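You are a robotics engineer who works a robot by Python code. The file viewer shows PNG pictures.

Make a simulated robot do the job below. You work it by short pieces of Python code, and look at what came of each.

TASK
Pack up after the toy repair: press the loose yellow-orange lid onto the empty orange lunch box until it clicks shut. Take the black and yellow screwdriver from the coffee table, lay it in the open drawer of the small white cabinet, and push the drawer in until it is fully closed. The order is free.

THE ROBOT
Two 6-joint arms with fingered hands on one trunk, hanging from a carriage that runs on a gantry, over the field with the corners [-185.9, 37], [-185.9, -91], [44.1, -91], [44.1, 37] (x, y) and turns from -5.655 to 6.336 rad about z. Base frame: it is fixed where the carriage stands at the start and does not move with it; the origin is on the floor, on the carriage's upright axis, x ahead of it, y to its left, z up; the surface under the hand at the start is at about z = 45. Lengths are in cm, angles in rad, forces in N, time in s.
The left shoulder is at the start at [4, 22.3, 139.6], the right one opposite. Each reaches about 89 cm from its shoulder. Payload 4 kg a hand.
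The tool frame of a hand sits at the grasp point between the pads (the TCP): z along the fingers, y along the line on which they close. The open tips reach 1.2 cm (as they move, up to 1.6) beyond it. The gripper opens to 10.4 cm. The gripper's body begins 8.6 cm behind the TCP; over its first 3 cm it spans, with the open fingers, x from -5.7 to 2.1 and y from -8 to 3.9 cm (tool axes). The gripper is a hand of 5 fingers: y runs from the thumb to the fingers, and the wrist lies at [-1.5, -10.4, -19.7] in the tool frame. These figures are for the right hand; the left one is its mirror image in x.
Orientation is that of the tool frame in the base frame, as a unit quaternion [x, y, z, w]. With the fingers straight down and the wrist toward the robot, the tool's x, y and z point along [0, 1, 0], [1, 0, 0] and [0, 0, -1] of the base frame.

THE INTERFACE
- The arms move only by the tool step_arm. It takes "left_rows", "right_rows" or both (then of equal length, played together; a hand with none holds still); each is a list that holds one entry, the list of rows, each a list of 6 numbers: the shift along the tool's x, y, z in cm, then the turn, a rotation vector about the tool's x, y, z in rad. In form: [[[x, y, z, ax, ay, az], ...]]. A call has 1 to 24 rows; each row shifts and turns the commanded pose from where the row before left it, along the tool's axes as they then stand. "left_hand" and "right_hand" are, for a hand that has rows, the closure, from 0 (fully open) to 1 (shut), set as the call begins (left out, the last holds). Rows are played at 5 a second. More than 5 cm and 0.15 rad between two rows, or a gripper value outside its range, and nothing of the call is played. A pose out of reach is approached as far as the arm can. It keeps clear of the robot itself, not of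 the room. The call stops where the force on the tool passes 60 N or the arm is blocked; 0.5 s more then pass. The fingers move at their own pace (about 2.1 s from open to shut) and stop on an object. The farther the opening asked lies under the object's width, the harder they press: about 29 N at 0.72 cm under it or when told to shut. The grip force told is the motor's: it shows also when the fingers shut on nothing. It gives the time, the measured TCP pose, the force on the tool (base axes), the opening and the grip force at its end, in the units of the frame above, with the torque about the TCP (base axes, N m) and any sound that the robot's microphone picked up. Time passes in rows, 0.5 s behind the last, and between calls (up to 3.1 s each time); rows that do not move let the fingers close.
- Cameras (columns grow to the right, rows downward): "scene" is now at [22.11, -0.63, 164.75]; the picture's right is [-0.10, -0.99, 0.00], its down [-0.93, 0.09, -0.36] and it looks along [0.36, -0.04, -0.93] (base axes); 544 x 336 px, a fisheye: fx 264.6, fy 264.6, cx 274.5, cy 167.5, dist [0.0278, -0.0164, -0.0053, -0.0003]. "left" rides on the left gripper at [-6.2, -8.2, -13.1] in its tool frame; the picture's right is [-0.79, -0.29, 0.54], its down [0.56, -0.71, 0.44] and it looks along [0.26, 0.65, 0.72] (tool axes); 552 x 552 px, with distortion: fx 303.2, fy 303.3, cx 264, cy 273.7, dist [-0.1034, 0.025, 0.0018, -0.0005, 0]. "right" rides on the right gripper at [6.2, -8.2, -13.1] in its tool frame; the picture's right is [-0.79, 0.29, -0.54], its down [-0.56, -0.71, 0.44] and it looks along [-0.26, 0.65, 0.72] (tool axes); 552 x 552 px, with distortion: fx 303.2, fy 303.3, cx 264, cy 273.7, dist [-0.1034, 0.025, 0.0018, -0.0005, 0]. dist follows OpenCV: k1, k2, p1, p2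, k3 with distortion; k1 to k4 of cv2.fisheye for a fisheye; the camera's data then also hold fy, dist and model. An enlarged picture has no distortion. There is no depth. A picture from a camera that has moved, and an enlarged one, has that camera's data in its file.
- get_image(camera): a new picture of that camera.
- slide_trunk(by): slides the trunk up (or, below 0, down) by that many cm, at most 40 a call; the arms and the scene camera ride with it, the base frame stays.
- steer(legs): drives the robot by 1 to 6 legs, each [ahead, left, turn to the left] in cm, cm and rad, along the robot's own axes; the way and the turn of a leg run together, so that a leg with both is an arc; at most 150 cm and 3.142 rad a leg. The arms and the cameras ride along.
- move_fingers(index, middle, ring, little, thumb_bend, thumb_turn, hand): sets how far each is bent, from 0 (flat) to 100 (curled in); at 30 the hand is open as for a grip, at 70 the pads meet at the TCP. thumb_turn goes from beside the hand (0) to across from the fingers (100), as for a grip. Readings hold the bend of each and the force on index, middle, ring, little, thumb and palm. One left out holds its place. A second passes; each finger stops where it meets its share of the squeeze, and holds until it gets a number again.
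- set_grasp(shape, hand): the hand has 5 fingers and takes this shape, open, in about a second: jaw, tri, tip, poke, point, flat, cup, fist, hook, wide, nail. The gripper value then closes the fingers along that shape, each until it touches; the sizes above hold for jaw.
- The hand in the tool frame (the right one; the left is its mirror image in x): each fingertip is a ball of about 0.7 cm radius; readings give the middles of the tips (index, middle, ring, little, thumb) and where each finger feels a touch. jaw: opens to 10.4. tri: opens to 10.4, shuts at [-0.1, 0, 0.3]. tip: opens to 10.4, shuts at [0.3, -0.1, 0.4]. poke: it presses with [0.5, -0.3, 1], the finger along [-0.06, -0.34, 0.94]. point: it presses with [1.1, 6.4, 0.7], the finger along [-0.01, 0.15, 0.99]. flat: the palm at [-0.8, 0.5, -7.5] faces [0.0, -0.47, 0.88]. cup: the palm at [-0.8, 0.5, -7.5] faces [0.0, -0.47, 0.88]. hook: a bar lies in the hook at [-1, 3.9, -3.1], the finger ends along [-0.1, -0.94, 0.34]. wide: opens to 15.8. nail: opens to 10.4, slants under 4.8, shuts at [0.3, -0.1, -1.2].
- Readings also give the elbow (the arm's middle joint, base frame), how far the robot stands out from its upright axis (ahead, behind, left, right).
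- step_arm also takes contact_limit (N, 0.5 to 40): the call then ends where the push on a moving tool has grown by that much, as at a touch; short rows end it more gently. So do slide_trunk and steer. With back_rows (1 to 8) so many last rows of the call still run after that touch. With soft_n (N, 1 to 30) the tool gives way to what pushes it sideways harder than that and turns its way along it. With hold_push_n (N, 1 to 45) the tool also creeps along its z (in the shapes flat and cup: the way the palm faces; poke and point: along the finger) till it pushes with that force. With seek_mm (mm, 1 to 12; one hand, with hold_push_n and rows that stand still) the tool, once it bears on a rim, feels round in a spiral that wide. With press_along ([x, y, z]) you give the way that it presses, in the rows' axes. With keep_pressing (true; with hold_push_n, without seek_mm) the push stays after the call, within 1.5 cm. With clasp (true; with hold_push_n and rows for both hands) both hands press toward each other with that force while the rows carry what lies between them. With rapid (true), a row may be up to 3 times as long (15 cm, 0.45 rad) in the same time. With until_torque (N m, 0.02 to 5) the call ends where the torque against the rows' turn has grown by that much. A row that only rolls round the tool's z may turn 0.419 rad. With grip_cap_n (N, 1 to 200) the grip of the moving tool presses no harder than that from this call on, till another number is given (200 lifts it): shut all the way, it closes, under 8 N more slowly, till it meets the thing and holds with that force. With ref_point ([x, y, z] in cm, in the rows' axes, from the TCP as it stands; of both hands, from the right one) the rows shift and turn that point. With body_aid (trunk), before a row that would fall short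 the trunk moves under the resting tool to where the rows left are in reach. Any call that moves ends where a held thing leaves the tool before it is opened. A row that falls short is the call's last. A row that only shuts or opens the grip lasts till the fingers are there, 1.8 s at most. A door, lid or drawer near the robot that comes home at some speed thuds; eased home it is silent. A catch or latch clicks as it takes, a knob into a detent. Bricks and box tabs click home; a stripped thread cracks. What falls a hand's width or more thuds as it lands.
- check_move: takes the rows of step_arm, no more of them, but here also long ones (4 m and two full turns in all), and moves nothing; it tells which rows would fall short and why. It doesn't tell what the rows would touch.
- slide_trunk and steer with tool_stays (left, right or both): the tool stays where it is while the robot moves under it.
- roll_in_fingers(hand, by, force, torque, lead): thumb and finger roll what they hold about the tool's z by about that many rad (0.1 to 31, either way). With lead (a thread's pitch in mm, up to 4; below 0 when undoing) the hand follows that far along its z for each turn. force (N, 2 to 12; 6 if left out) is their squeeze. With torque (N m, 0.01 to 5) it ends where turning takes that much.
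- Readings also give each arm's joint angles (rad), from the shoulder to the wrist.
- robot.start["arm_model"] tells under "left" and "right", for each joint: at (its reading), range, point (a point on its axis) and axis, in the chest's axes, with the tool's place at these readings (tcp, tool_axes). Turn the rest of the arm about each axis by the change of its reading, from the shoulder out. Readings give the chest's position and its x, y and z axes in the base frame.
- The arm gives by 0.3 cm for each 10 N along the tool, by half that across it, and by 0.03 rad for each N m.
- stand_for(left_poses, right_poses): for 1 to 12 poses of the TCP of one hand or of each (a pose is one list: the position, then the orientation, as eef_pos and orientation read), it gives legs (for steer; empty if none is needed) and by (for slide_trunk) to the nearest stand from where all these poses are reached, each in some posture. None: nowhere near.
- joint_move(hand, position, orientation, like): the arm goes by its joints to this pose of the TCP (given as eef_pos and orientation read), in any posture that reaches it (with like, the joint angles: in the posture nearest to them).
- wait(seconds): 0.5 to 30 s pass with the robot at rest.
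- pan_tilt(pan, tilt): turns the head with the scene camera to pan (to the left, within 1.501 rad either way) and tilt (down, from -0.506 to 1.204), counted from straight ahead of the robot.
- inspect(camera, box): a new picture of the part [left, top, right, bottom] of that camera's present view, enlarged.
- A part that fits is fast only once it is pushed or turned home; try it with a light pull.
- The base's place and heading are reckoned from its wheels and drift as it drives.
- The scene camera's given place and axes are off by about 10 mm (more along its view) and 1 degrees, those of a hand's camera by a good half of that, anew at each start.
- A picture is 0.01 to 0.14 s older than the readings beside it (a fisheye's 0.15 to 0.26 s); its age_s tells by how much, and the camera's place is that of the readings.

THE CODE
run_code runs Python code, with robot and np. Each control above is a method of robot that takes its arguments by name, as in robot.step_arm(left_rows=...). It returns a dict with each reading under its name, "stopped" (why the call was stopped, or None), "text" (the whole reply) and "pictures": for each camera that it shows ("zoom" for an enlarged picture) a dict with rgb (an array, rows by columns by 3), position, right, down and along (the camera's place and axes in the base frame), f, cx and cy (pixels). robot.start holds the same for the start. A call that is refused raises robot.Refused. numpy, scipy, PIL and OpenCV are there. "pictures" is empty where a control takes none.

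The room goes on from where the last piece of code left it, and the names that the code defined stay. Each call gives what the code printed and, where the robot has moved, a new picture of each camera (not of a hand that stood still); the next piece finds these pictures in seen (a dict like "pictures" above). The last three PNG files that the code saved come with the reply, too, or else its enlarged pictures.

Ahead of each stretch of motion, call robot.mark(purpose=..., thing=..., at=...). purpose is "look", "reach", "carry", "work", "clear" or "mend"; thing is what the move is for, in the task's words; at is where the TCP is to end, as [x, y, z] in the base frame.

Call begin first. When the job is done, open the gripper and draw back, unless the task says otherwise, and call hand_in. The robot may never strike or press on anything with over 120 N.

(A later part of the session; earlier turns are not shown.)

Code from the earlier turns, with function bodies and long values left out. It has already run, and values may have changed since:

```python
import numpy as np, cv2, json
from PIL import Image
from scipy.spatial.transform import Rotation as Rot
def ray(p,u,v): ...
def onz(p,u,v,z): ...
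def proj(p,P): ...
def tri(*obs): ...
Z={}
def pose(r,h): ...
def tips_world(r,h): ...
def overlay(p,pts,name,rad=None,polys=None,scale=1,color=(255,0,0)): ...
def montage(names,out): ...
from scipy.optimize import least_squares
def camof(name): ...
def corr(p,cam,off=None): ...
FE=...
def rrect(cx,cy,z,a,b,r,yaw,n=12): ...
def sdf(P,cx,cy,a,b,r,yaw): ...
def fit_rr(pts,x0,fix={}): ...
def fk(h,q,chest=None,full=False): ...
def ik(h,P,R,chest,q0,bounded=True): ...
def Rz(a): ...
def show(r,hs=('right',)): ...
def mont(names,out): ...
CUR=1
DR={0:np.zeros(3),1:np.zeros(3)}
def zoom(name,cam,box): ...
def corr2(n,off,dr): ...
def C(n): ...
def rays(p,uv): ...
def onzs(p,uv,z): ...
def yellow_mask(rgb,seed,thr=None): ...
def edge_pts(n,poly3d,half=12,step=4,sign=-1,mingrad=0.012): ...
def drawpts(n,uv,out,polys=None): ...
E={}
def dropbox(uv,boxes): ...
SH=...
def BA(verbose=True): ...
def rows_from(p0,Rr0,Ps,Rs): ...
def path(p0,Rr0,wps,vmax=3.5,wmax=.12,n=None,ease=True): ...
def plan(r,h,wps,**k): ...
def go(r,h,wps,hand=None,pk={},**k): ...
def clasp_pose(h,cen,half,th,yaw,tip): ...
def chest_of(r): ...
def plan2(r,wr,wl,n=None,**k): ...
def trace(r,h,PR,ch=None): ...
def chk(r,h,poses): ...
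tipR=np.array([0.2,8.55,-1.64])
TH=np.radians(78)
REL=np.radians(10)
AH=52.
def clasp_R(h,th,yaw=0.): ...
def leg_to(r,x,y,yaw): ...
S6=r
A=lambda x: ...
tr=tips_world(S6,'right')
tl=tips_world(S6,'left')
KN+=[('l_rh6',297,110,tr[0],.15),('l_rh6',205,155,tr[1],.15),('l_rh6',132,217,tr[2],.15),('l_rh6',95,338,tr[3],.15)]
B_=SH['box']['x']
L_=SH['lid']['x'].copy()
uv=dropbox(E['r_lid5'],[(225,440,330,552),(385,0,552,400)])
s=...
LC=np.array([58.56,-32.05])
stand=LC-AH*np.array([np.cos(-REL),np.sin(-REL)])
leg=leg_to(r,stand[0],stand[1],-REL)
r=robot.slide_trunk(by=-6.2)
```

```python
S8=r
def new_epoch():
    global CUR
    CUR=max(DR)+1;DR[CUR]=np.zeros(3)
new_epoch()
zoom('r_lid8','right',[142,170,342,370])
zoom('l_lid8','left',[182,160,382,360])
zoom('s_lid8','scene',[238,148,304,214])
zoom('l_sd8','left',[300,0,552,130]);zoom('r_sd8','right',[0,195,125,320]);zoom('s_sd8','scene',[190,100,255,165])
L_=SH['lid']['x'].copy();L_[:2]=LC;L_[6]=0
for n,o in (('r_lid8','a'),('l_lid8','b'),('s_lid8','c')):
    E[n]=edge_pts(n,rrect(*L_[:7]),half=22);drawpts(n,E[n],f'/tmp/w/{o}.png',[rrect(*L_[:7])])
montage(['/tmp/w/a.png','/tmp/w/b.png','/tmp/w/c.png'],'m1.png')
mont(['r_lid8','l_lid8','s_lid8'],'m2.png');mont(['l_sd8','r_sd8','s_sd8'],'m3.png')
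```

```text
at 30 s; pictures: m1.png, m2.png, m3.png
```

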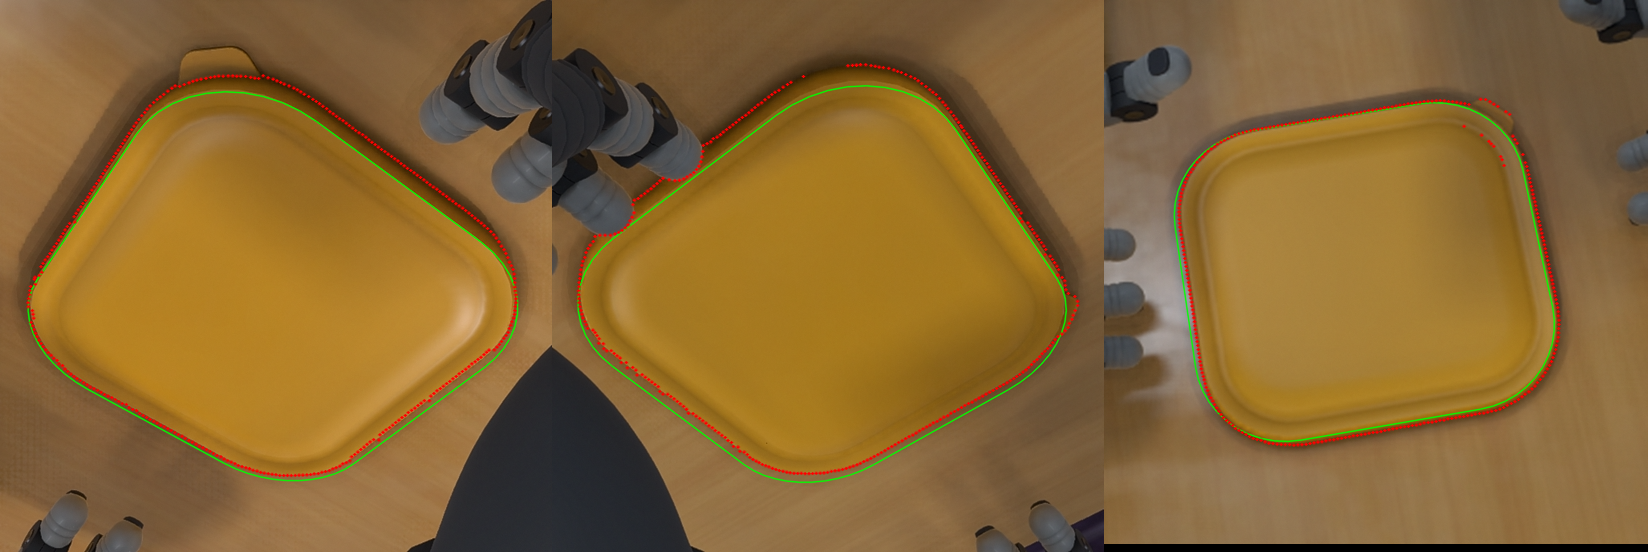

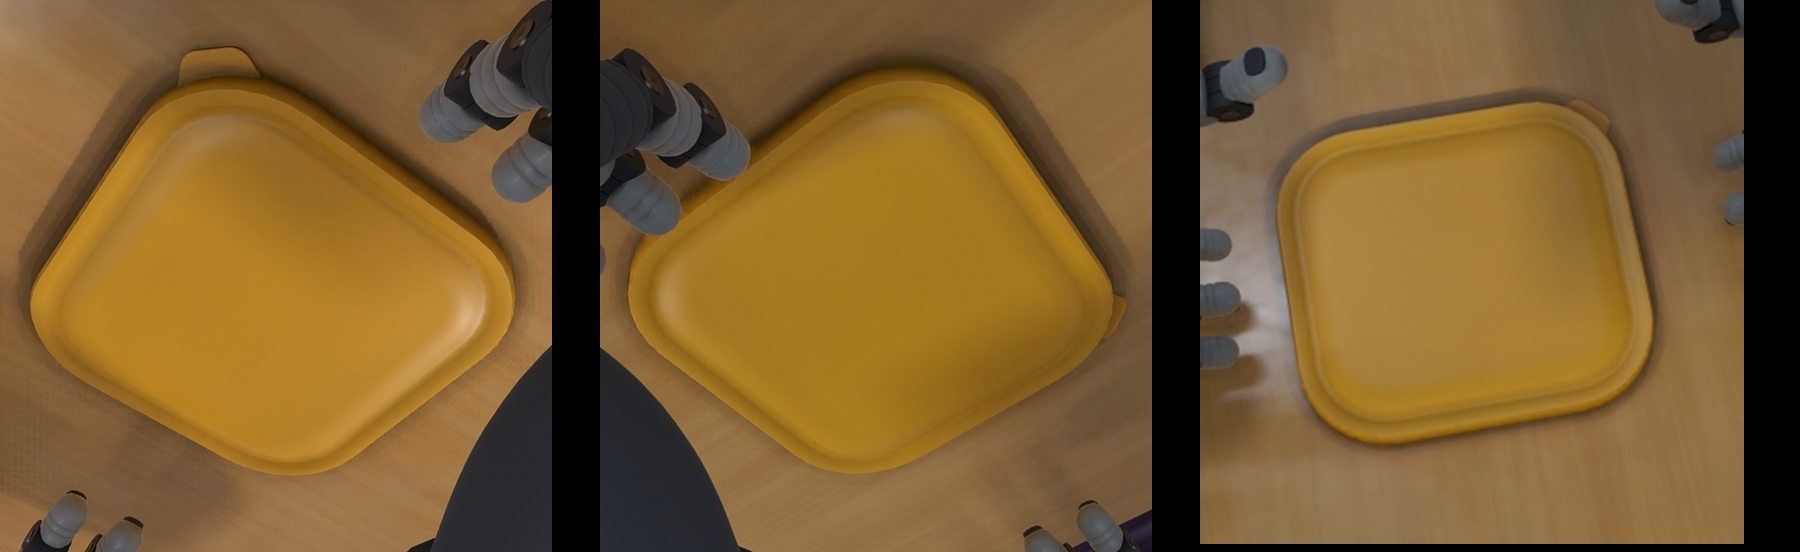

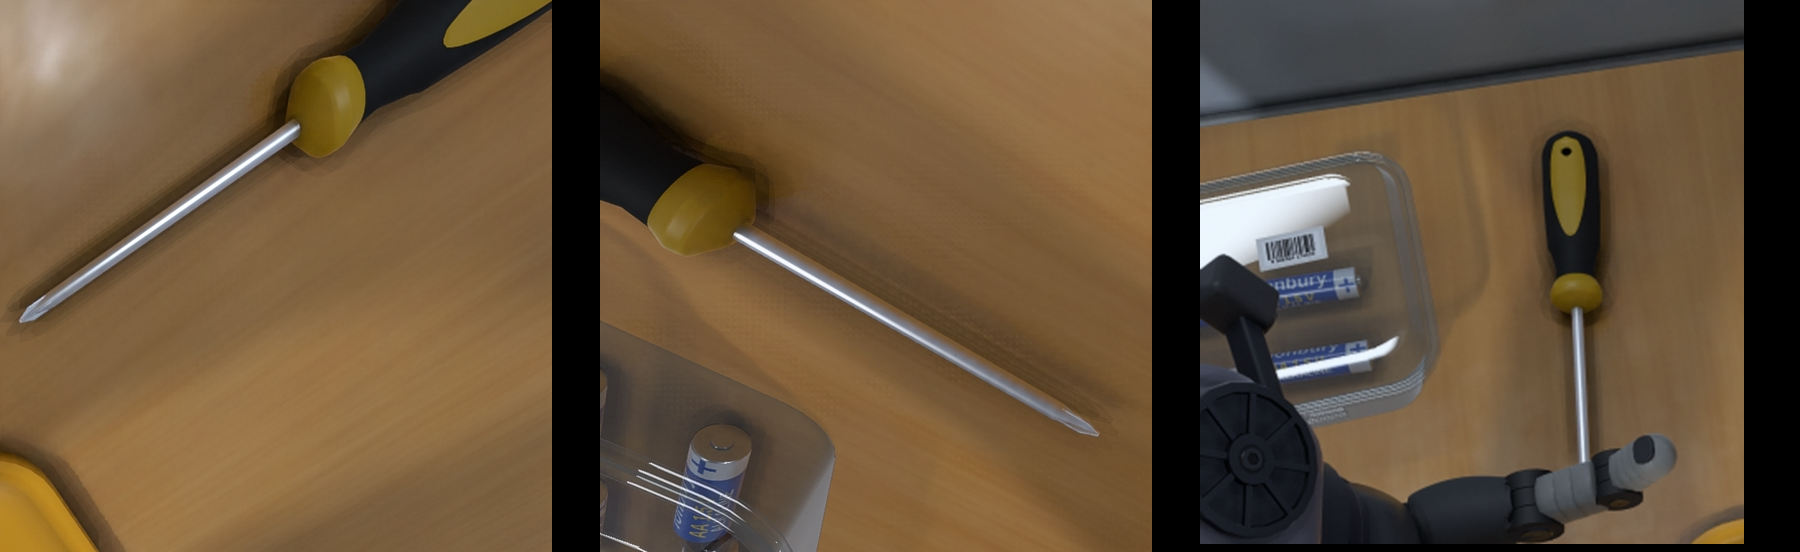

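```python
SH['lid2']=dict(x=np.array([58.5,-32.2,45.9,14.36,15.57,3.94,0,.9]),zb=45.0,szb=.3,obs={
 'r_lid8':np.vstack([dropbox(E['r_lid8'],[(345,335,505,470)]),[(380,444),(430,404),(480,365)]]),
 'l_lid8':np.vstack([dropbox(E['l_lid8'],[(0,140,160,240),(505,285,552,340),(35,325,195,455)]),[(60,357),(110,395),(170,440)]]),
 's_lid8':dropbox(E['s_lid8'],[(355,90,420,170)])})
FE['sdtip']+=[('l_sd8',20,322),('r_sd8',499,436)]
FE['collar']+=[('l_sd8',326,106),('r_sd8',102,210),('s_sd8',376,293)]
FE['hole']+=[('s_sd8',366,152)];FE['barcode']+=[('s_sd8',91,248)]
PT=BA()
L_=SH['lid2']['x']
for n,o in (('r_lid8','a'),('l_lid8','b'),('s_lid8','c')):
    overlay(C(n),None,f'/tmp/w/{o}.png',polys=[rrect(*L_[:7]),rrect(L_[0],L_[1],L_[2]-L_[7],*L_[3:7])])
montage(['/tmp/w/a.png','/tmp/w/b.png','/tmp/w/c.png'],'m1.png')
```

```text
scene [-0.17 -0.38 -0.49] [0.91 0.71 0.11] sd [0.13 0.14 0.13] [0.07 0.07 0.05]
right [-0.32  0.    0.96] [ 0.29  0.19 -0.02] sd [0.04 0.05 0.06] [0.07 0.05 0.06]
left [ 0.22 -0.21 -0.03] [-0.08 -0.37  0.67] sd [0.06 0.06 0.07] [0.08 0.08 0.06]
drift 0 [0.21 0.14] 0.06
drift 1 [0.12 0.13] 0.0
lid [ 59.12 -31.89  46.06  14.4   15.59   3.95  -0.     0.95] yaw deg -0.04 sd [0.06 0.07 0.09 0.05 0.06 0.07 0.01 0.11]
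box [49.16  5.88 50.58 15.09 13.84  3.76 -0.01 -0.  ] yaw deg -0.57 sd [0.12 0.1  0.04 0.1  0.06 0.08 0.01 0.01]
lid2 [ 58.69 -31.98  45.81  14.47  15.66   4.07   0.01   0.77] yaw deg 0.32 sd [0.04 0.03 0.05 0.07 0.09 0.1  0.01 0.12]
barcode [ 79.85 -10.4   51.05] [0.08 0.06 0.08]
hole [ 85.23 -22.8   47.57] [0.09 0.07 0.09]
plus1 [ 80.52 -11.81  46.39] [0.09 0.07 0.08]
plus2 [ 76.82 -12.08  46.62] [0.15 0.12 0.18]
plus3 [75.85 -6.08 46.28] [0.15 0.1  0.18]
collar [ 78.31 -22.24  46.19] [0.05 0.05 0.05]
cab_br [115.95  45.55  44.53] [0.41 0.26 0.24]
cab_fr [81.59 45.45 45.01] [0.35 0.14 0.33]
screw1 [110.69  46.76  27.06] [0.47 0.31 0.38]
skirt_top [118.45  33.1    7.47] [0.66 0.3  0.69]
skirt_bot [118.09  32.9   -0.11] [0.38 0.24 0.29]
pliers [76.71 55.54 30.98] [0.47 0.29 0.7 ]
caster_f [83.7  47.35  1.89] [0.6  0.26 1.16]
dr_br [62.21 48.32 28.44] [0.25 0.13 0.18]
sdtip [ 67.98 -21.47  46.15] [0.04 0.05 0.06]
dr_tr [63.47 48.3  43.05] [0.25 0.12 0.12]
dr_tl [63.41 77.27 42.85] [0.35 0.22 0.17]
9v [82.49 53.11 34.67] [0.44 0.23 0.54]
cab_fl [81.6  80.02 44.76] [0.73 0.82 1.19]
dr_bl [61.93 76.59 29.1 ] [1.48 2.82 4.71]
tape_btn [68.77 68.41 36.12] [0.33 0.23 0.2 ]
plier_end1 [78.53 68.26 30.62] [0.33 0.21 0.21]
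plier_end2 [74.51 68.24 30.63] [0.33 0.2  0.21]
rms 0.2914424832183166 [('cab_fr:s_dr6', -2.9)]
at 30 s; pictures: b.png, c.png, m1.png
```

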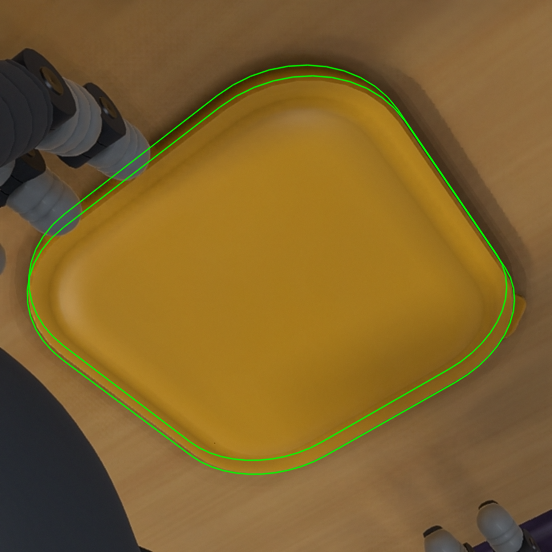

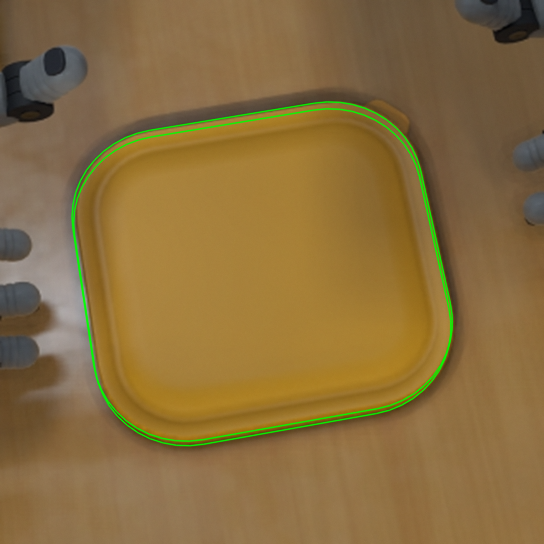

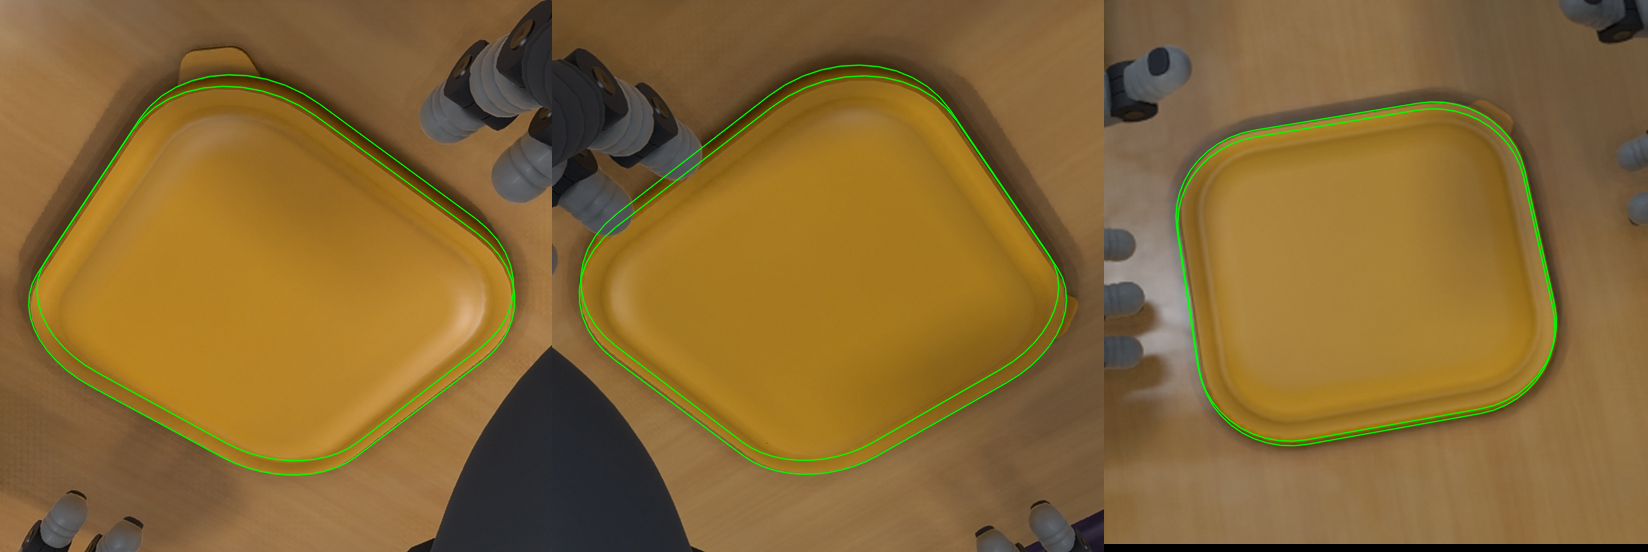

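```python
LC=np.array([58.69,-31.98]);LY=np.radians(.2)
def tipmid(r,h): return np.array(r[h+'_fingertips'][:2],float).mean(0)
def cl(r,z,half,cen=None,yaw=None):
    cen=LC if cen is None else cen;yaw=LY if yaw is None else yaw
    return [clasp_pose(h,[cen[0],cen[1],z],half,TH,yaw,tipmid(r,h)) for h in ('right','left')]
def touch(r):
    print([l for l in r['text'].split('\n') if 'touch' in l or 'sound' in l or 'clasp' in l or 'push' in l])
robot.mark(purpose='reach',thing='yellow-orange lid',at=[float(v) for v in cl(r,45.6,9.2)[0][0]])
a1,b1=cl(r,46.4,9.2);a2,b2=cl(r,45.35,9.2)
rr,rl,a,b=plan2(r,[a1],[b1],n=4)
for k in (1,2,3,4):
    rr.append(list(np.r_[a1[1].inv().apply([0,0,-1.05/4]),0,0,0]));rl.append(list(np.r_[b1[1].inv().apply([0,0,-1.05/4]),0,0,0]))
rr=[[float(v) for v in x] for x in rr];rl=[[float(v) for v in x] for x in rl]
r=robot.step_arm(right_rows=[rr],left_rows=[rl],contact_limit=2.5);show(r,('right','left'));touch(r)
print(tips_world(r,'right'));print(tips_world(r,'left'))
```

```text
stopped: stopped in row 8 (left hand): the force on the tool changed by as much as was asked; the commanded pose now lies on the row's line, as far along as the tool got t 33.4 base [7.22, -23.96, -0.17] chest [7.54, -23.97, 103.95]
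right pos [59.0, -37.82, 53.74] q [0.778, -0.02, -0.029, -0.627] F [-0.7, -0.4, 0.8] T [-0.03, 0.04, 0.0] w 15.5 gf 0.0
  tips [[1.43, 8.49, -1.72], [-0.97, 8.64, -1.59], [-3.39, 8.51, -2.0], [-6.01, 7.86, -3.97], [-0.05, -8.42, -1.42]] ff [0.7, 0.0, 0.0, 0.0, 0.0, 0.0] bend [12.0, 14.0, 10.0, 0.0, 0.0, 96.0]
  joints [0.567, -0.098, 0.0, 0.953, 0.618, -1.667, 1.494]
left pos [59.06, -26.18, 53.72] q [-0.025, 0.777, -0.628, -0.026] F [0.8, -0.4, 1.2] T [0.01, -0.01, 0.02] w 15.72 gf 0.2
  tips [[-1.4, 8.38, -1.73], [1.07, 8.67, -1.56], [3.36, 8.49, -1.96], [6.05, 7.79, -4.05], [-0.02, -8.51, -1.42]] ff [1.0, 0.1, 0.0, 0.0, 0.1, 0.0] bend [12.0, 14.0, 11.0, 0.0, 0.0, 96.0]
  joints [0.274, -0.087, 0.0, 1.405, 0.628, -1.581, 1.833]
['left_touch: [[-1.0, 9.1, -1.33], -, -, -, -]', 'right_touch: [[1.03, 9.15, -1.2], -, -, -, -]']
[[ 59.89 -41.3   45.73]
 [ 57.48 -41.22  45.72]
 [ 55.08 -41.6   46.11]
 [ 52.55 -43.4   47.34]
 [ 59.55 -37.42  62.25]]
[[ 59.87 -22.72  45.81]
 [ 57.39 -22.84  45.67]
 [ 55.12 -22.51  46.09]
 [ 52.5  -20.63  47.41]
 [ 59.7  -26.57  62.31]]
at 33 s; pictures: scene, right, left
```

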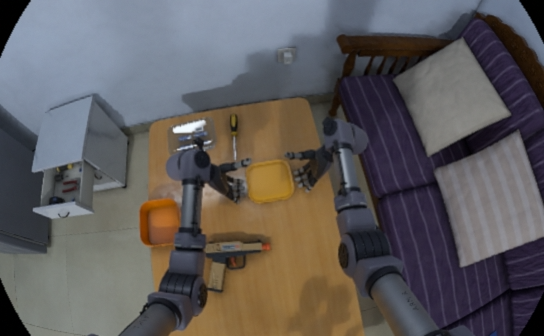

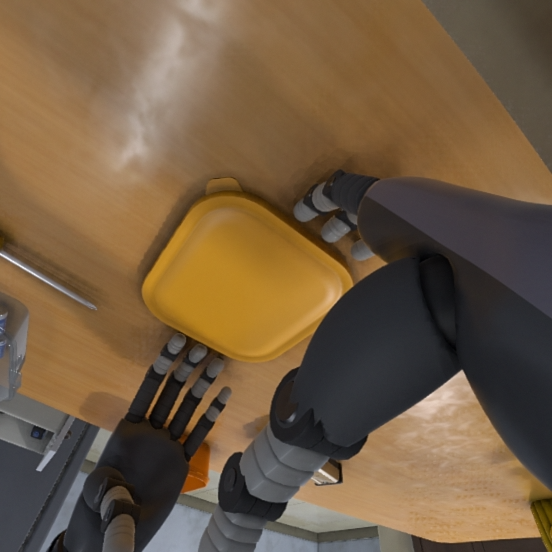

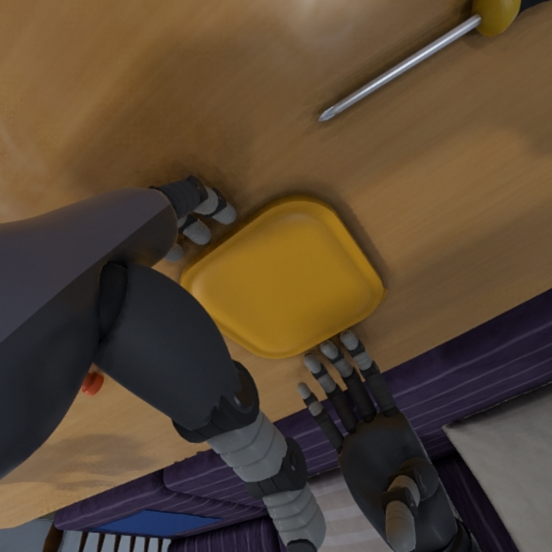

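```python
def midref(r):
    pr,Rr=pose(r,'right');pl,_=pose(r,'left');return [float(v) for v in Rr.inv().apply((pl-pr)/2)]
robot.mark(purpose='reach',thing='yellow-orange lid',at=[59.0,-36.8,53.75])
z6=[[0.]*6]*10
r=robot.step_arm(right_rows=[z6],left_rows=[z6],clasp=True,hold_push_n=5,ref_point=midref(r));show(r,('right','left'));touch(r)
print(tips_world(r,'right'));print(tips_world(r,'left'))
print(r['text'][:400])
zoom('r_c9','right',[265,160,385,280]);zoom('l_c9','left',[140,160,260,280]);zoom('s_c9','scene',[228,140,314,226])
mont(['r_c9','l_c9','s_c9'],'m1.png')
```

```text
stopped: None t 35.9 base [7.22, -23.96, -0.17] chest [7.55, -23.94, 103.96]
right pos [58.98, -36.5, 53.74] q [0.781, -0.019, -0.03, -0.623] F [0.5, -2.8, 0.1] T [-0.32, -0.05, 0.04] w 15.55 gf 0.2
  tips [[1.43, 8.49, -1.72], [-0.91, 8.66, -1.66], [-3.39, 8.51, -2.0], [-6.01, 7.86, -3.97], [-0.05, -8.42, -1.42]] ff [2.1, 2.2, 0.0, 0.0, 0.0, 0.0] bend [11.0, 13.0, 10.0, 0.0, 0.0, 96.0]
  joints [0.557, -0.12, 0.0, 0.97, 0.592, -1.663, 1.506]
left pos [58.92, -27.09, 53.68] q [-0.025, 0.782, -0.622, -0.027] F [-0.8, 4.4, 5.0] T [0.52, 0.05, -0.02] w 15.73 gf 0.0
  tips [[-1.38, 8.5, -1.76], [0.93, 8.66, -1.67], [3.36, 8.49, -1.96], [6.05, 7.79, -4.05], [-0.02, -8.51, -1.42]] ff [5.4, 2.2, 0.0, 0.0, 0.0, 0.1] bend [11.0, 13.0, 11.0, 0.0, 0.0, 96.0]
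  joints [0.281, -0.115, 0.0, 1.398, 0.586, -1.583, 1.838]
['left_touch: [[-1.25, 9.13, -1.27], [1.08, 8.64, -1.07], -, -, -]', 'right_touch: [[1.29, 8.78, -1.18], [-1.05, 8.67, -1.11], -, -, -]']
[[ 59.88 -40.05  45.76]
 [ 57.53 -40.05  45.75]
 [ 55.07 -40.37  46.15]
 [ 52.55 -42.17  47.4 ]
 [ 59.53 -36.01  62.25]]
[[ 59.7  -23.46  45.71]
 [ 57.38 -23.52  45.71]
 [ 54.97 -23.29  46.12]
 [ 52.37 -21.43  47.46]
 [ 59.57 -27.62  62.27]]
clock: 35.9
left_eef_pos: [58.92, -27.09, 53.68]
left_orientation: [-0.025, 0.782, -0.622, -0.027]
left_wrist_force: [-0.8, 4.4, 5.0]
left_mean force: [-0.34, 2.18, 3.82]
left_torque: [0.52, 0.05, -0.02]
left_grip_width: 15.73
left_grasp_force: 0.0
left_shape: wide
left_bend: [11.0, 13.0, 11.0, 0.0, 0.0, 96.0]
left_finger forces: [5.4, 2.2, 0.0, 0.0, 0.0, 0.1]
left_fingertips: [[-1.38, 8.5, -1.76]
at 36 s; pictures: scene, right, left, m1.png
```

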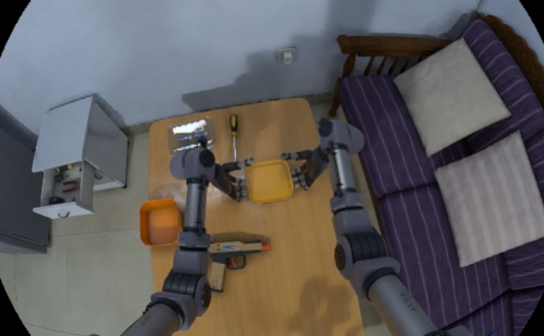

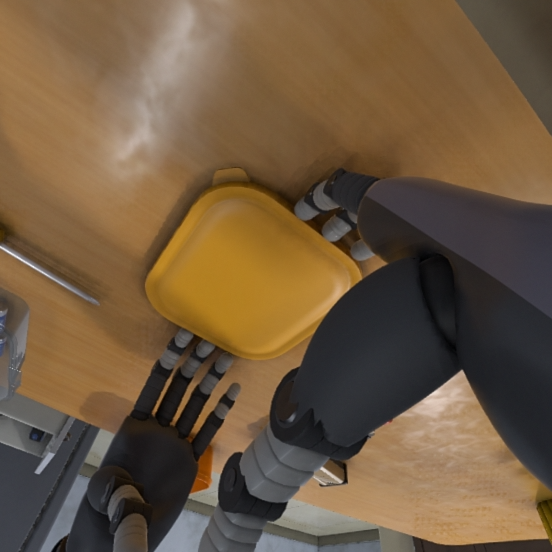

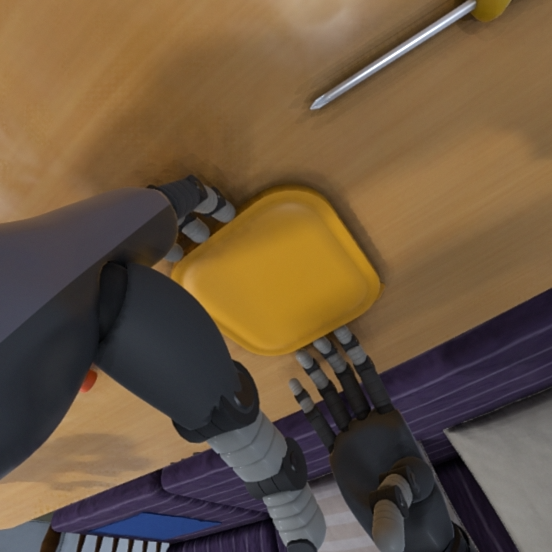

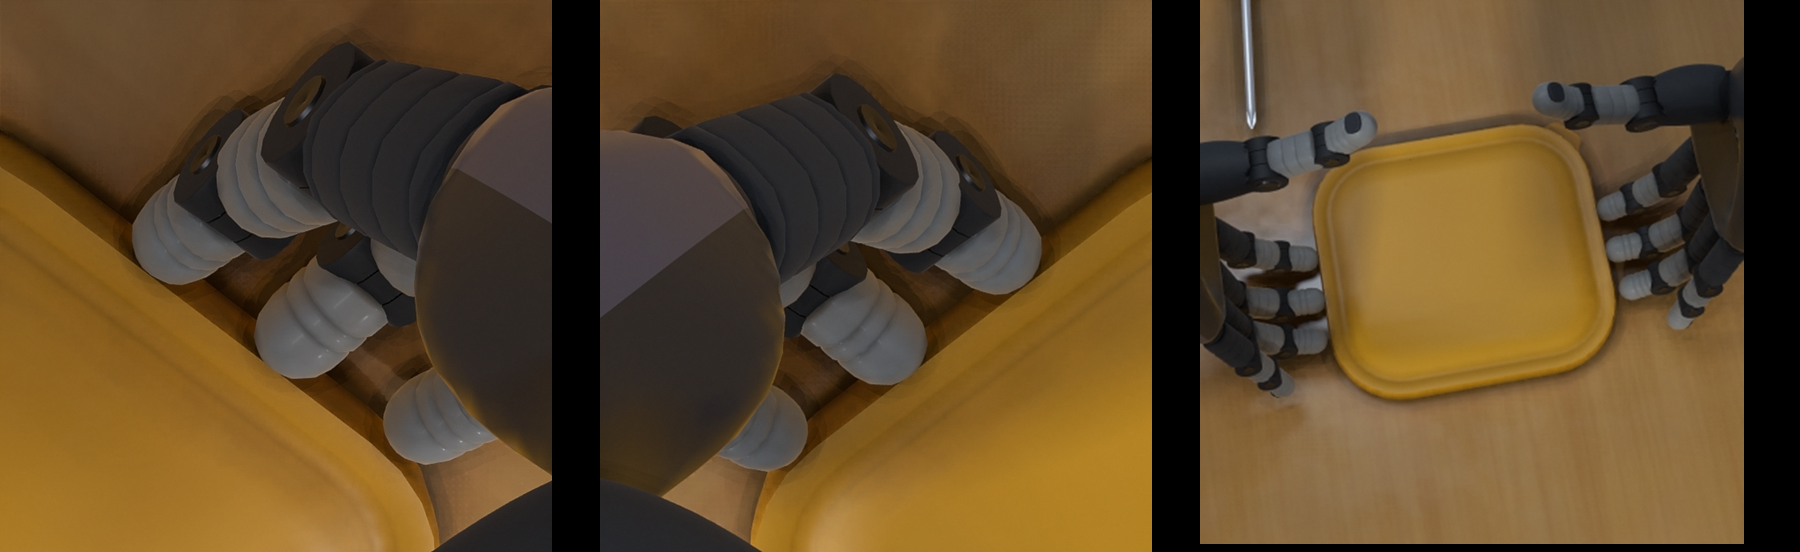

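```python
robot.mark(purpose='carry',thing='yellow-orange lid',at=[59.0,-36.5,55.8])
r=robot.slide_trunk(by=2.0);show(r,('right','left'));touch(r)
print(tips_world(r,'right')[:3]);print(tips_world(r,'left')[:3])
zoom('r_c10','right',[265,160,385,280]);zoom('l_c10','left',[140,160,260,280]);zoom('s_c10','scene',[228,140,314,226])
mont(['r_c10','l_c10','s_c10'],'m1.png')
```

```text
stopped: None t 36.9 base [7.22, -23.96, -0.17] chest [7.42, -23.88, 105.87]
right pos [58.83, -36.83, 55.65] q [0.781, -0.02, -0.03, -0.623] F [-0.3, -5.3, 0.1] T [-0.4, -0.03, 0.02] w 15.51 gf 0.0
  tips [[1.43, 8.49, -1.72], [-1.0, 8.68, -1.63], [-3.39, 8.51, -2.0], [-6.01, 7.86, -3.97], [-0.05, -8.42, -1.42]] ff [1.0, 3.6, 0.0, 0.0, 0.0, 0.0] bend [11.0, 13.0, 10.0, 0.0, 0.0, 96.0]
  joints [0.555, -0.119, 0.0, 0.976, 0.59, -1.669, 1.508]
left pos [58.92, -27.16, 55.69] q [-0.025, 0.78, -0.624, -0.027] F [-0.6, 4.4, -0.6] T [0.31, -0.01, -0.04] w 15.73 gf 0.0
  tips [[-1.45, 8.6, -1.83], [0.93, 8.66, -1.67], [3.36, 8.49, -1.96], [6.05, 7.79, -4.05], [-0.02, -8.51, -1.42]] ff [0.5, 4.1, 0.1, 0.0, 0.1, 0.0] bend [11.0, 13.0, 11.0, 0.0, 0.0, 96.0]
  joints [0.281, -0.115, 0.0, 1.4, 0.59, -1.585, 1.838]
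['left_touch: [[-1.42, 8.43, -1.23], [1.08, 8.88, -1.15], -, -, -]', 'right_touch: [[1.38, 8.34, -1.1], [-0.91, 8.73, -1.01], -, -, -]']
[[ 59.71 -40.39  47.67]
 [ 57.27 -40.36  47.64]
 [ 54.91 -40.69  48.06]]
[[ 59.76 -23.48  47.62]
 [ 57.38 -23.64  47.7 ]
 [ 54.97 -23.4   48.11]]
at 37 s; pictures: scene, right, left, m1.png
```

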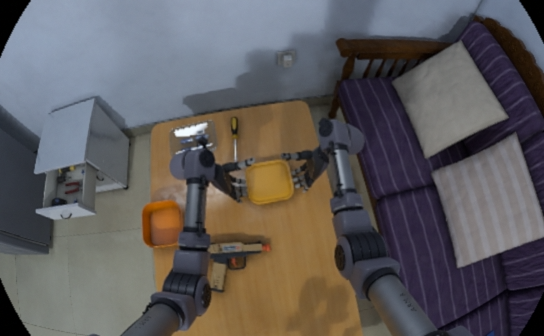

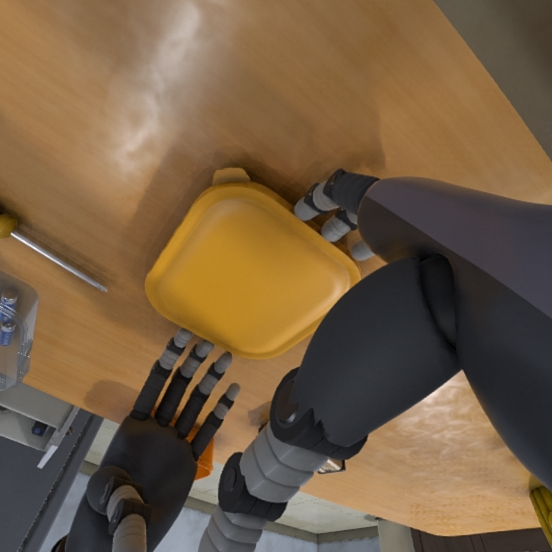

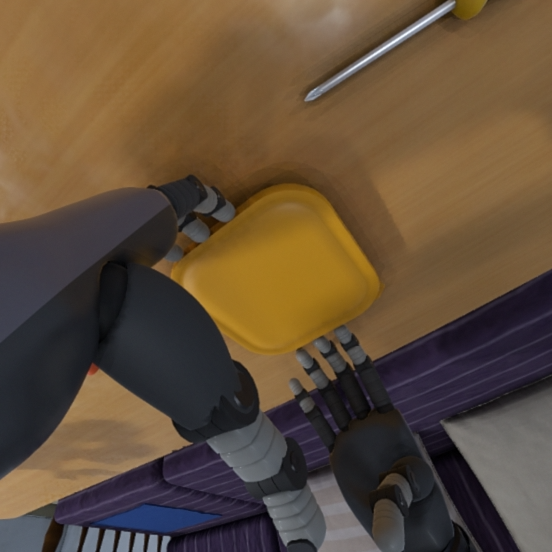

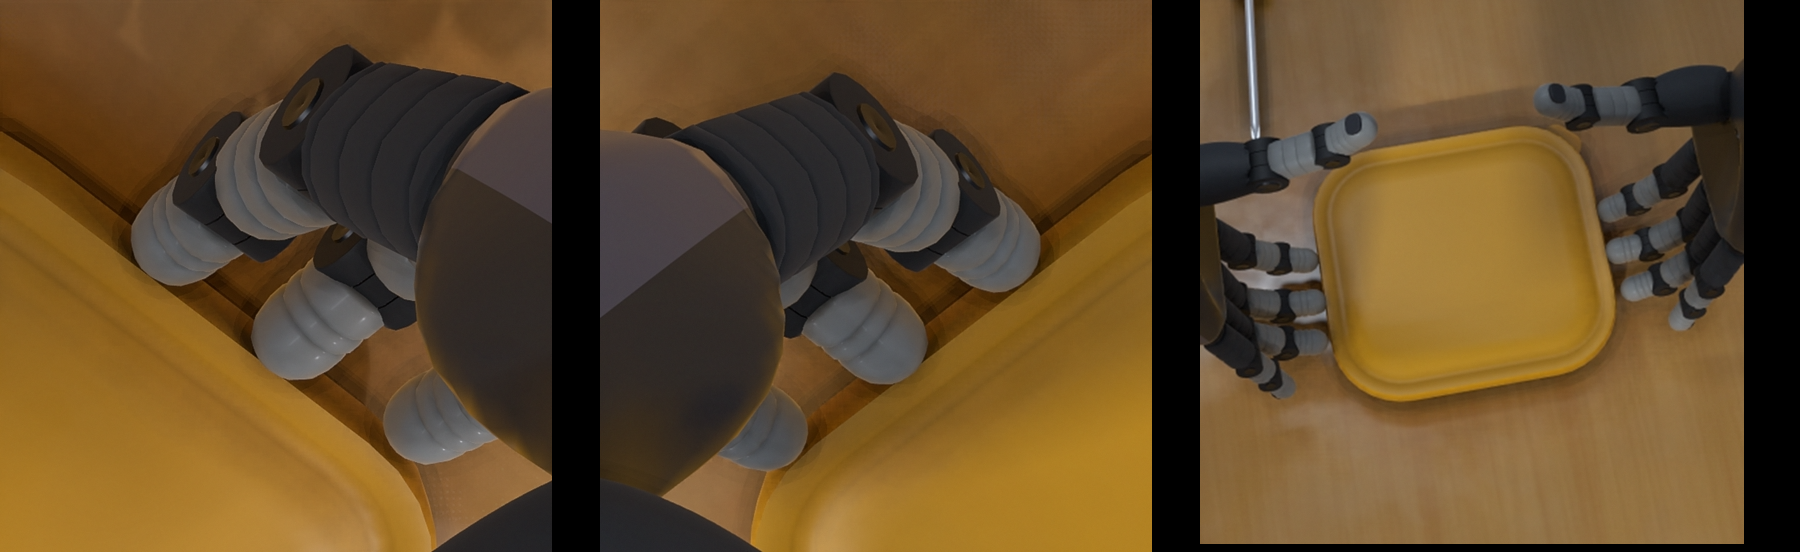

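```python
LA,LB,LR_,LH=14.46,15.65,4.05,0.8    # lid: short, long, corner, side height; frame origin at the middle of its underside
def lidT(x): return np.array(x[:3]),Rot.from_euler('z',x[5])*Rot.from_euler('xy',x[3:5])
def lid_poly(x,h):
    P,R=lidT(x);return P+R.apply(rrect(0,0,h,LA,LB,LR_,0))
def lid_sil(n,x):
    p=C(n);pts=np.vstack([lid_poly(x,0),lid_poly(x,LH)]);q=proj(p,pts).astype(np.float32)
    return pts[cv2.convexHull(q,returnPoints=False)[:,0]]
def lid_res(x,obs):
    P,R=lidT(x);out=[]
    for n,uv in obs.items():
        o,D=rays(C(n),uv);o=R.inv().apply(o-P);D=R.inv().apply(D)
        d=np.minimum(*[sdf(o+D*((h-o[2])/D[:,2])[:,None],0,0,LA,LB,LR_,0) for h in (0,LH)])
        out.append(d/(0.1 if camof(n)=='scene' else .05))
    return np.concatenate(out)
def fit_lid(names,x0,out='m1.png',halves=(14,7),prior=None):
    x=np.array(x0,float)
    for half in halves:
        obs={n:edge_pts(n,lid_sil(n,x),half=half) for n in names}
        s=least_squares(lambda y:lid_res(y,obs),x,loss='cauchy',f_scale=1.);x=s.x
    print('lid',x[:3],'tilt/yaw deg',np.degrees(x[3:]),'inliers',np.mean(np.abs(s.fun)<2).round(2))
    fs=[]
    for i,n in enumerate(names): drawpts(n,obs[n],f'/tmp/w/{i}.png',[lid_sil(n,x)]);fs.append(f'/tmp/w/{i}.png')
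    montage(fs,out);return x
print('on table');x8=fit_lid(['r_lid8','l_lid8','s_lid8'],[58.69,-31.98,45.04,0,0,0],'m2.png')
zoom('r_lid10','right',[135,155,375,395]);zoom('l_lid10','left',[155,150,395,390])
x10=fit_lid(['r_lid10','l_lid10','s_c10'],[58.7,-32.0,47.0,0,0,0])
S10=r
```

```text
on table
lid [ 58.71 -31.99  45.01] tilt/yaw deg [ 0.25 -0.19  0.3 ] inliers 0.88
lid [ 58.38 -31.93  46.78] tilt/yaw deg [-0.17 -0.45  0.47] inliers 0.83
at 37 s; pictures: 1.png, 2.png, m1.png
```

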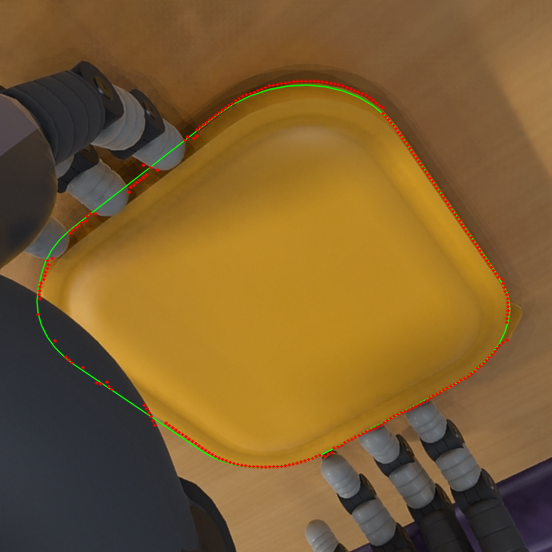

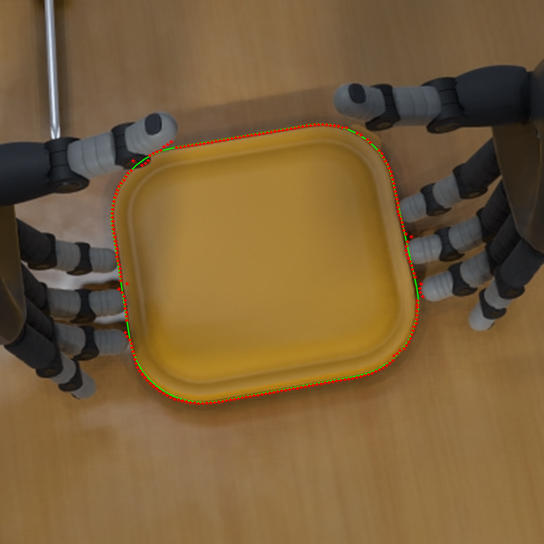

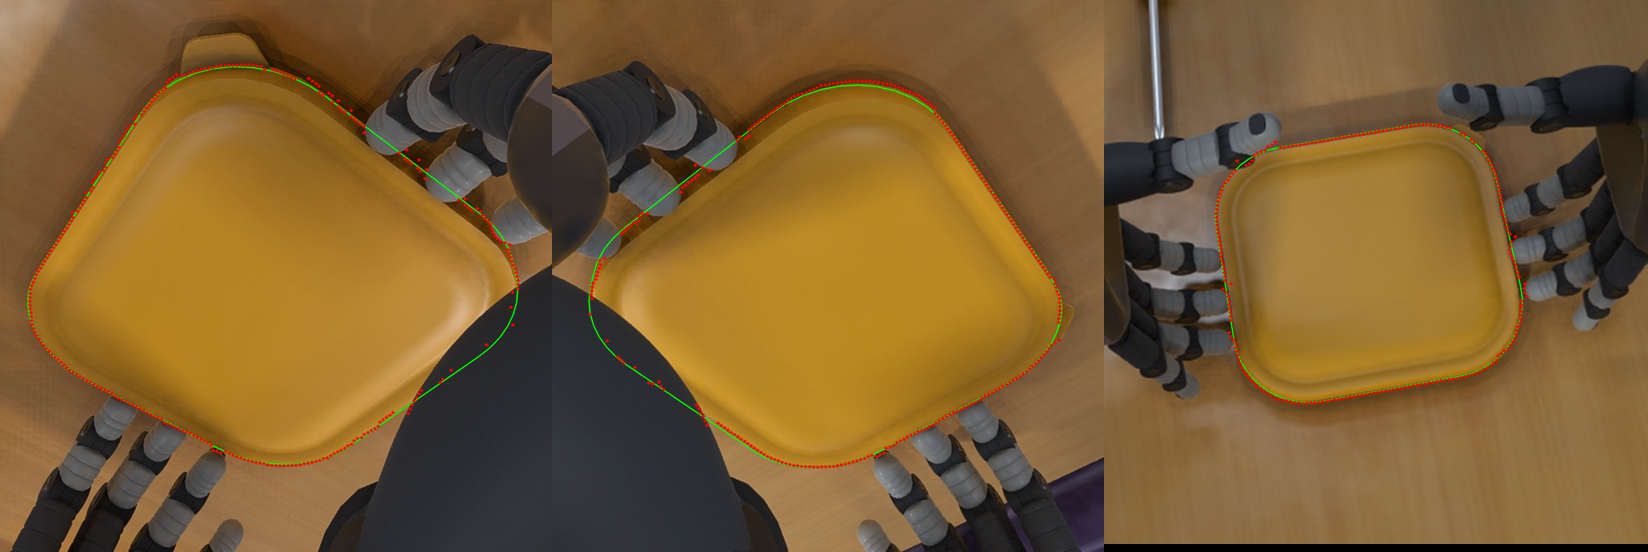

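```python
c0,a0=chest_of(r)
B_=SH['box']['x'];dyaw=(np.pi/2+B_[6])-x10[5]
a1=a0+dyaw
rel=Rz(-a0).apply(np.r_[x10[:2]-c0[:2],0])
tgt=B_[:2]-np.array([0,4.0])
st=tgt-Rz(a1).apply(rel)[:2]
print(c0,a0,rel,st,np.degrees(a1))
robot.mark(purpose='carry',thing='yellow-orange lid',at=[54.0,2.3,62.0])
r=robot.slide_trunk(by=6.5);show(r,('right','left'));touch(r)
assert r['stopped'] is None and sum(r['right_finger forces'][:3])>2.5
leg=leg_to(r,st[0],st[1],a1);print(leg)
r=robot.steer(legs=[leg]);show(r,('right','left'));touch(r)
```

```text
[  7.42 -23.88 105.87] -0.1708201602509666 [51.59  0.73  0.  ] [ 40.19 -48.92] 79.16865605934373
stopped: None t 38.3 base [7.22, -23.96, -0.17] chest [7.43, -23.87, 112.19]
right pos [58.88, -36.78, 62.11] q [0.782, -0.02, -0.03, -0.622] F [-1.3, -4.4, 0.1] T [-0.41, -0.03, 0.04] w 15.51 gf 0.0
  tips [[1.43, 8.49, -1.72], [-0.96, 8.56, -1.66], [-3.39, 8.51, -2.0], [-6.01, 7.86, -3.97], [-0.05, -8.42, -1.42]] ff [1.1, 3.8, 0.0, 0.0, 0.0, 0.0] bend [11.0, 14.0, 10.0, 0.0, 0.0, 96.0]
  joints [0.553, -0.12, 0.0, 0.981, 0.588, -1.672, 1.511]
left pos [58.86, -27.08, 62.03] q [-0.025, 0.781, -0.623, -0.027] F [0.4, 5.4, -0.3] T [0.37, 0.02, -0.05] w 15.73 gf 0.1
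  tips [[-1.4, 8.47, -1.73], [0.94, 8.66, -1.65], [3.36, 8.49, -1.96], [6.05, 7.79, -4.05], [-0.02, -8.51, -1.42]] ff [0.7, 4.2, 0.0, 0.0, 0.1, 0.0] bend [12.0, 14.0, 11.0, 0.0, 0.0, 96.0]
  joints [0.279, -0.115, 0.0, 1.403, 0.588, -1.588, 1.84]
['left_touch: [[-1.38, 8.27, -1.16], [1.04, 8.76, -1.03], -, -, -]', 'right_touch: [[1.39, 8.4, -1.13], [-1.07, 8.78, -1.02], -, -, -]']
[14.041591081638593, -43.48014267213896, 1.5524753320547235]
stopped: None t 43.0 base [39.33, -48.71, 1.358] chest [39.41, -49.11, 112.29]
right pos [54.66, 1.91, 62.21] q [0.579, 0.524, -0.451, -0.432] F [4.3, 0.3, 0.6] T [-0.05, -0.4, 0.06] w 15.56 gf 0.0
  tips [[1.43, 8.49, -1.72], [-0.99, 8.64, -1.74], [-3.39, 8.51, -2.0], [-6.01, 7.86, -3.97], [-0.05, -8.42, -1.42]] ff [0.5, 4.5, 0.0, 0.0, 0.1, 0.1] bend [11.0, 14.0, 10.0, 0.0, 0.0, 96.0]
  joints [0.55, -0.119, 0.0, 0.988, 0.592, -1.67, 1.517]
left pos [44.89, 2.3, 62.11] q [0.557, -0.548, 0.47, -0.411] F [-5.5, 0.7, 0.3] T [0.03, 0.42, -0.03] w 15.64 gf 0.1
  tips [[-1.4, 8.47, -1.73], [0.94, 8.66, -1.65], [3.36, 8.49, -1.96], [6.05, 7.79, -4.05], [-0.02, -8.51, -1.42]] ff [0.8, 4.1, 0.0, 0.0, 0.1, 0.0] bend [11.0, 14.0, 11.0, 0.0, 0.0, 96.0]
  joints [0.279, -0.115, 0.0, 1.405, 0.588, -1.588, 1.84]
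['left_touch: [[-1.41, 8.39, -1.12], [1.0, 8.81, -1.05], -, -, -]', 'right_touch: [[1.36, 8.33, -1.08], [-1.01, 8.91, -1.03], -, -, -]']
at 43 s; pictures: scene, right, left
```

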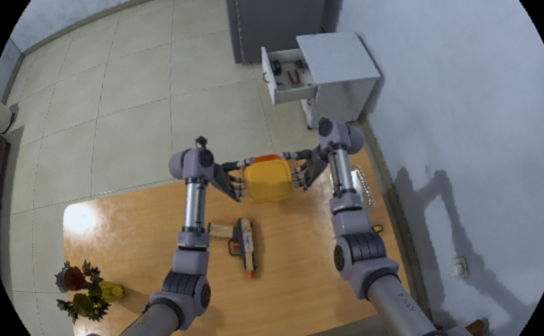

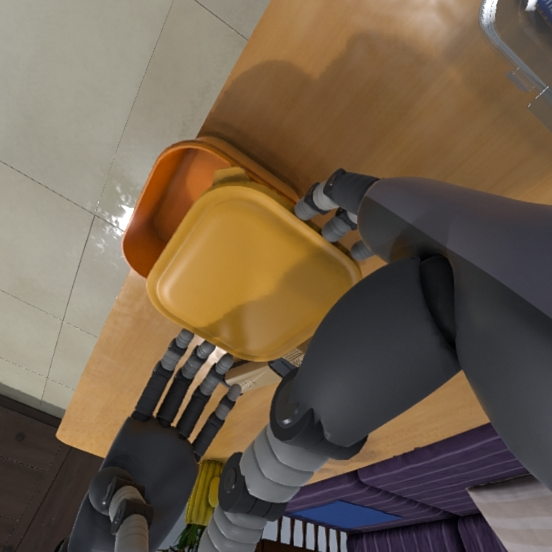

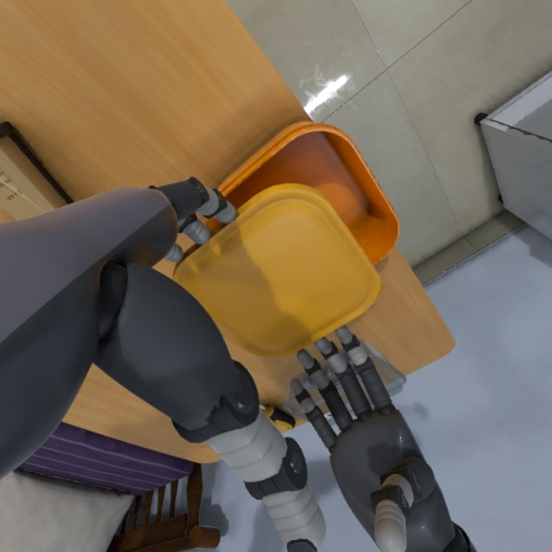

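```python
S11=r;new_epoch()
zoom('r_lid11','right',[115,125,375,385]);zoom('l_lid11','left',[155,110,415,370]);zoom('s_lid11','scene',[228,136,314,222])
zoom('r_box11','right',[115,130,285,300]);zoom('l_box11','left',[225,105,410,290])
zoom('s_dr11','scene',[250,25,330,115])
c1,a1=chest_of(r)
xg=np.r_[c1[:2]+Rz(a1).apply(rel)[:2],53.25,0,0,x10[5]+a1-a0];print(xg)
x11=fit_lid(['r_lid11','l_lid11','s_lid11'],xg,halves=(10,6))
B_=SH['box']['x']
for n,o in (('r_box11','a'),('l_box11','b')): overlay(C(n),None,f'/tmp/w/{o}.png',polys=[rrect(*B_[:7])])
montage(['/tmp/w/a.png','/tmp/w/b.png'],'m2.png');mont(['r_box11','l_box11','s_dr11'],'m3.png')
```

```text
[49.74  1.44 53.25  0.    0.    1.53]
lid [49.75  1.64 53.29] tilt/yaw deg [ 0.08  1.73 86.79] inliers 0.64
at 43 s; pictures: b.png, m2.png, m3.png
```

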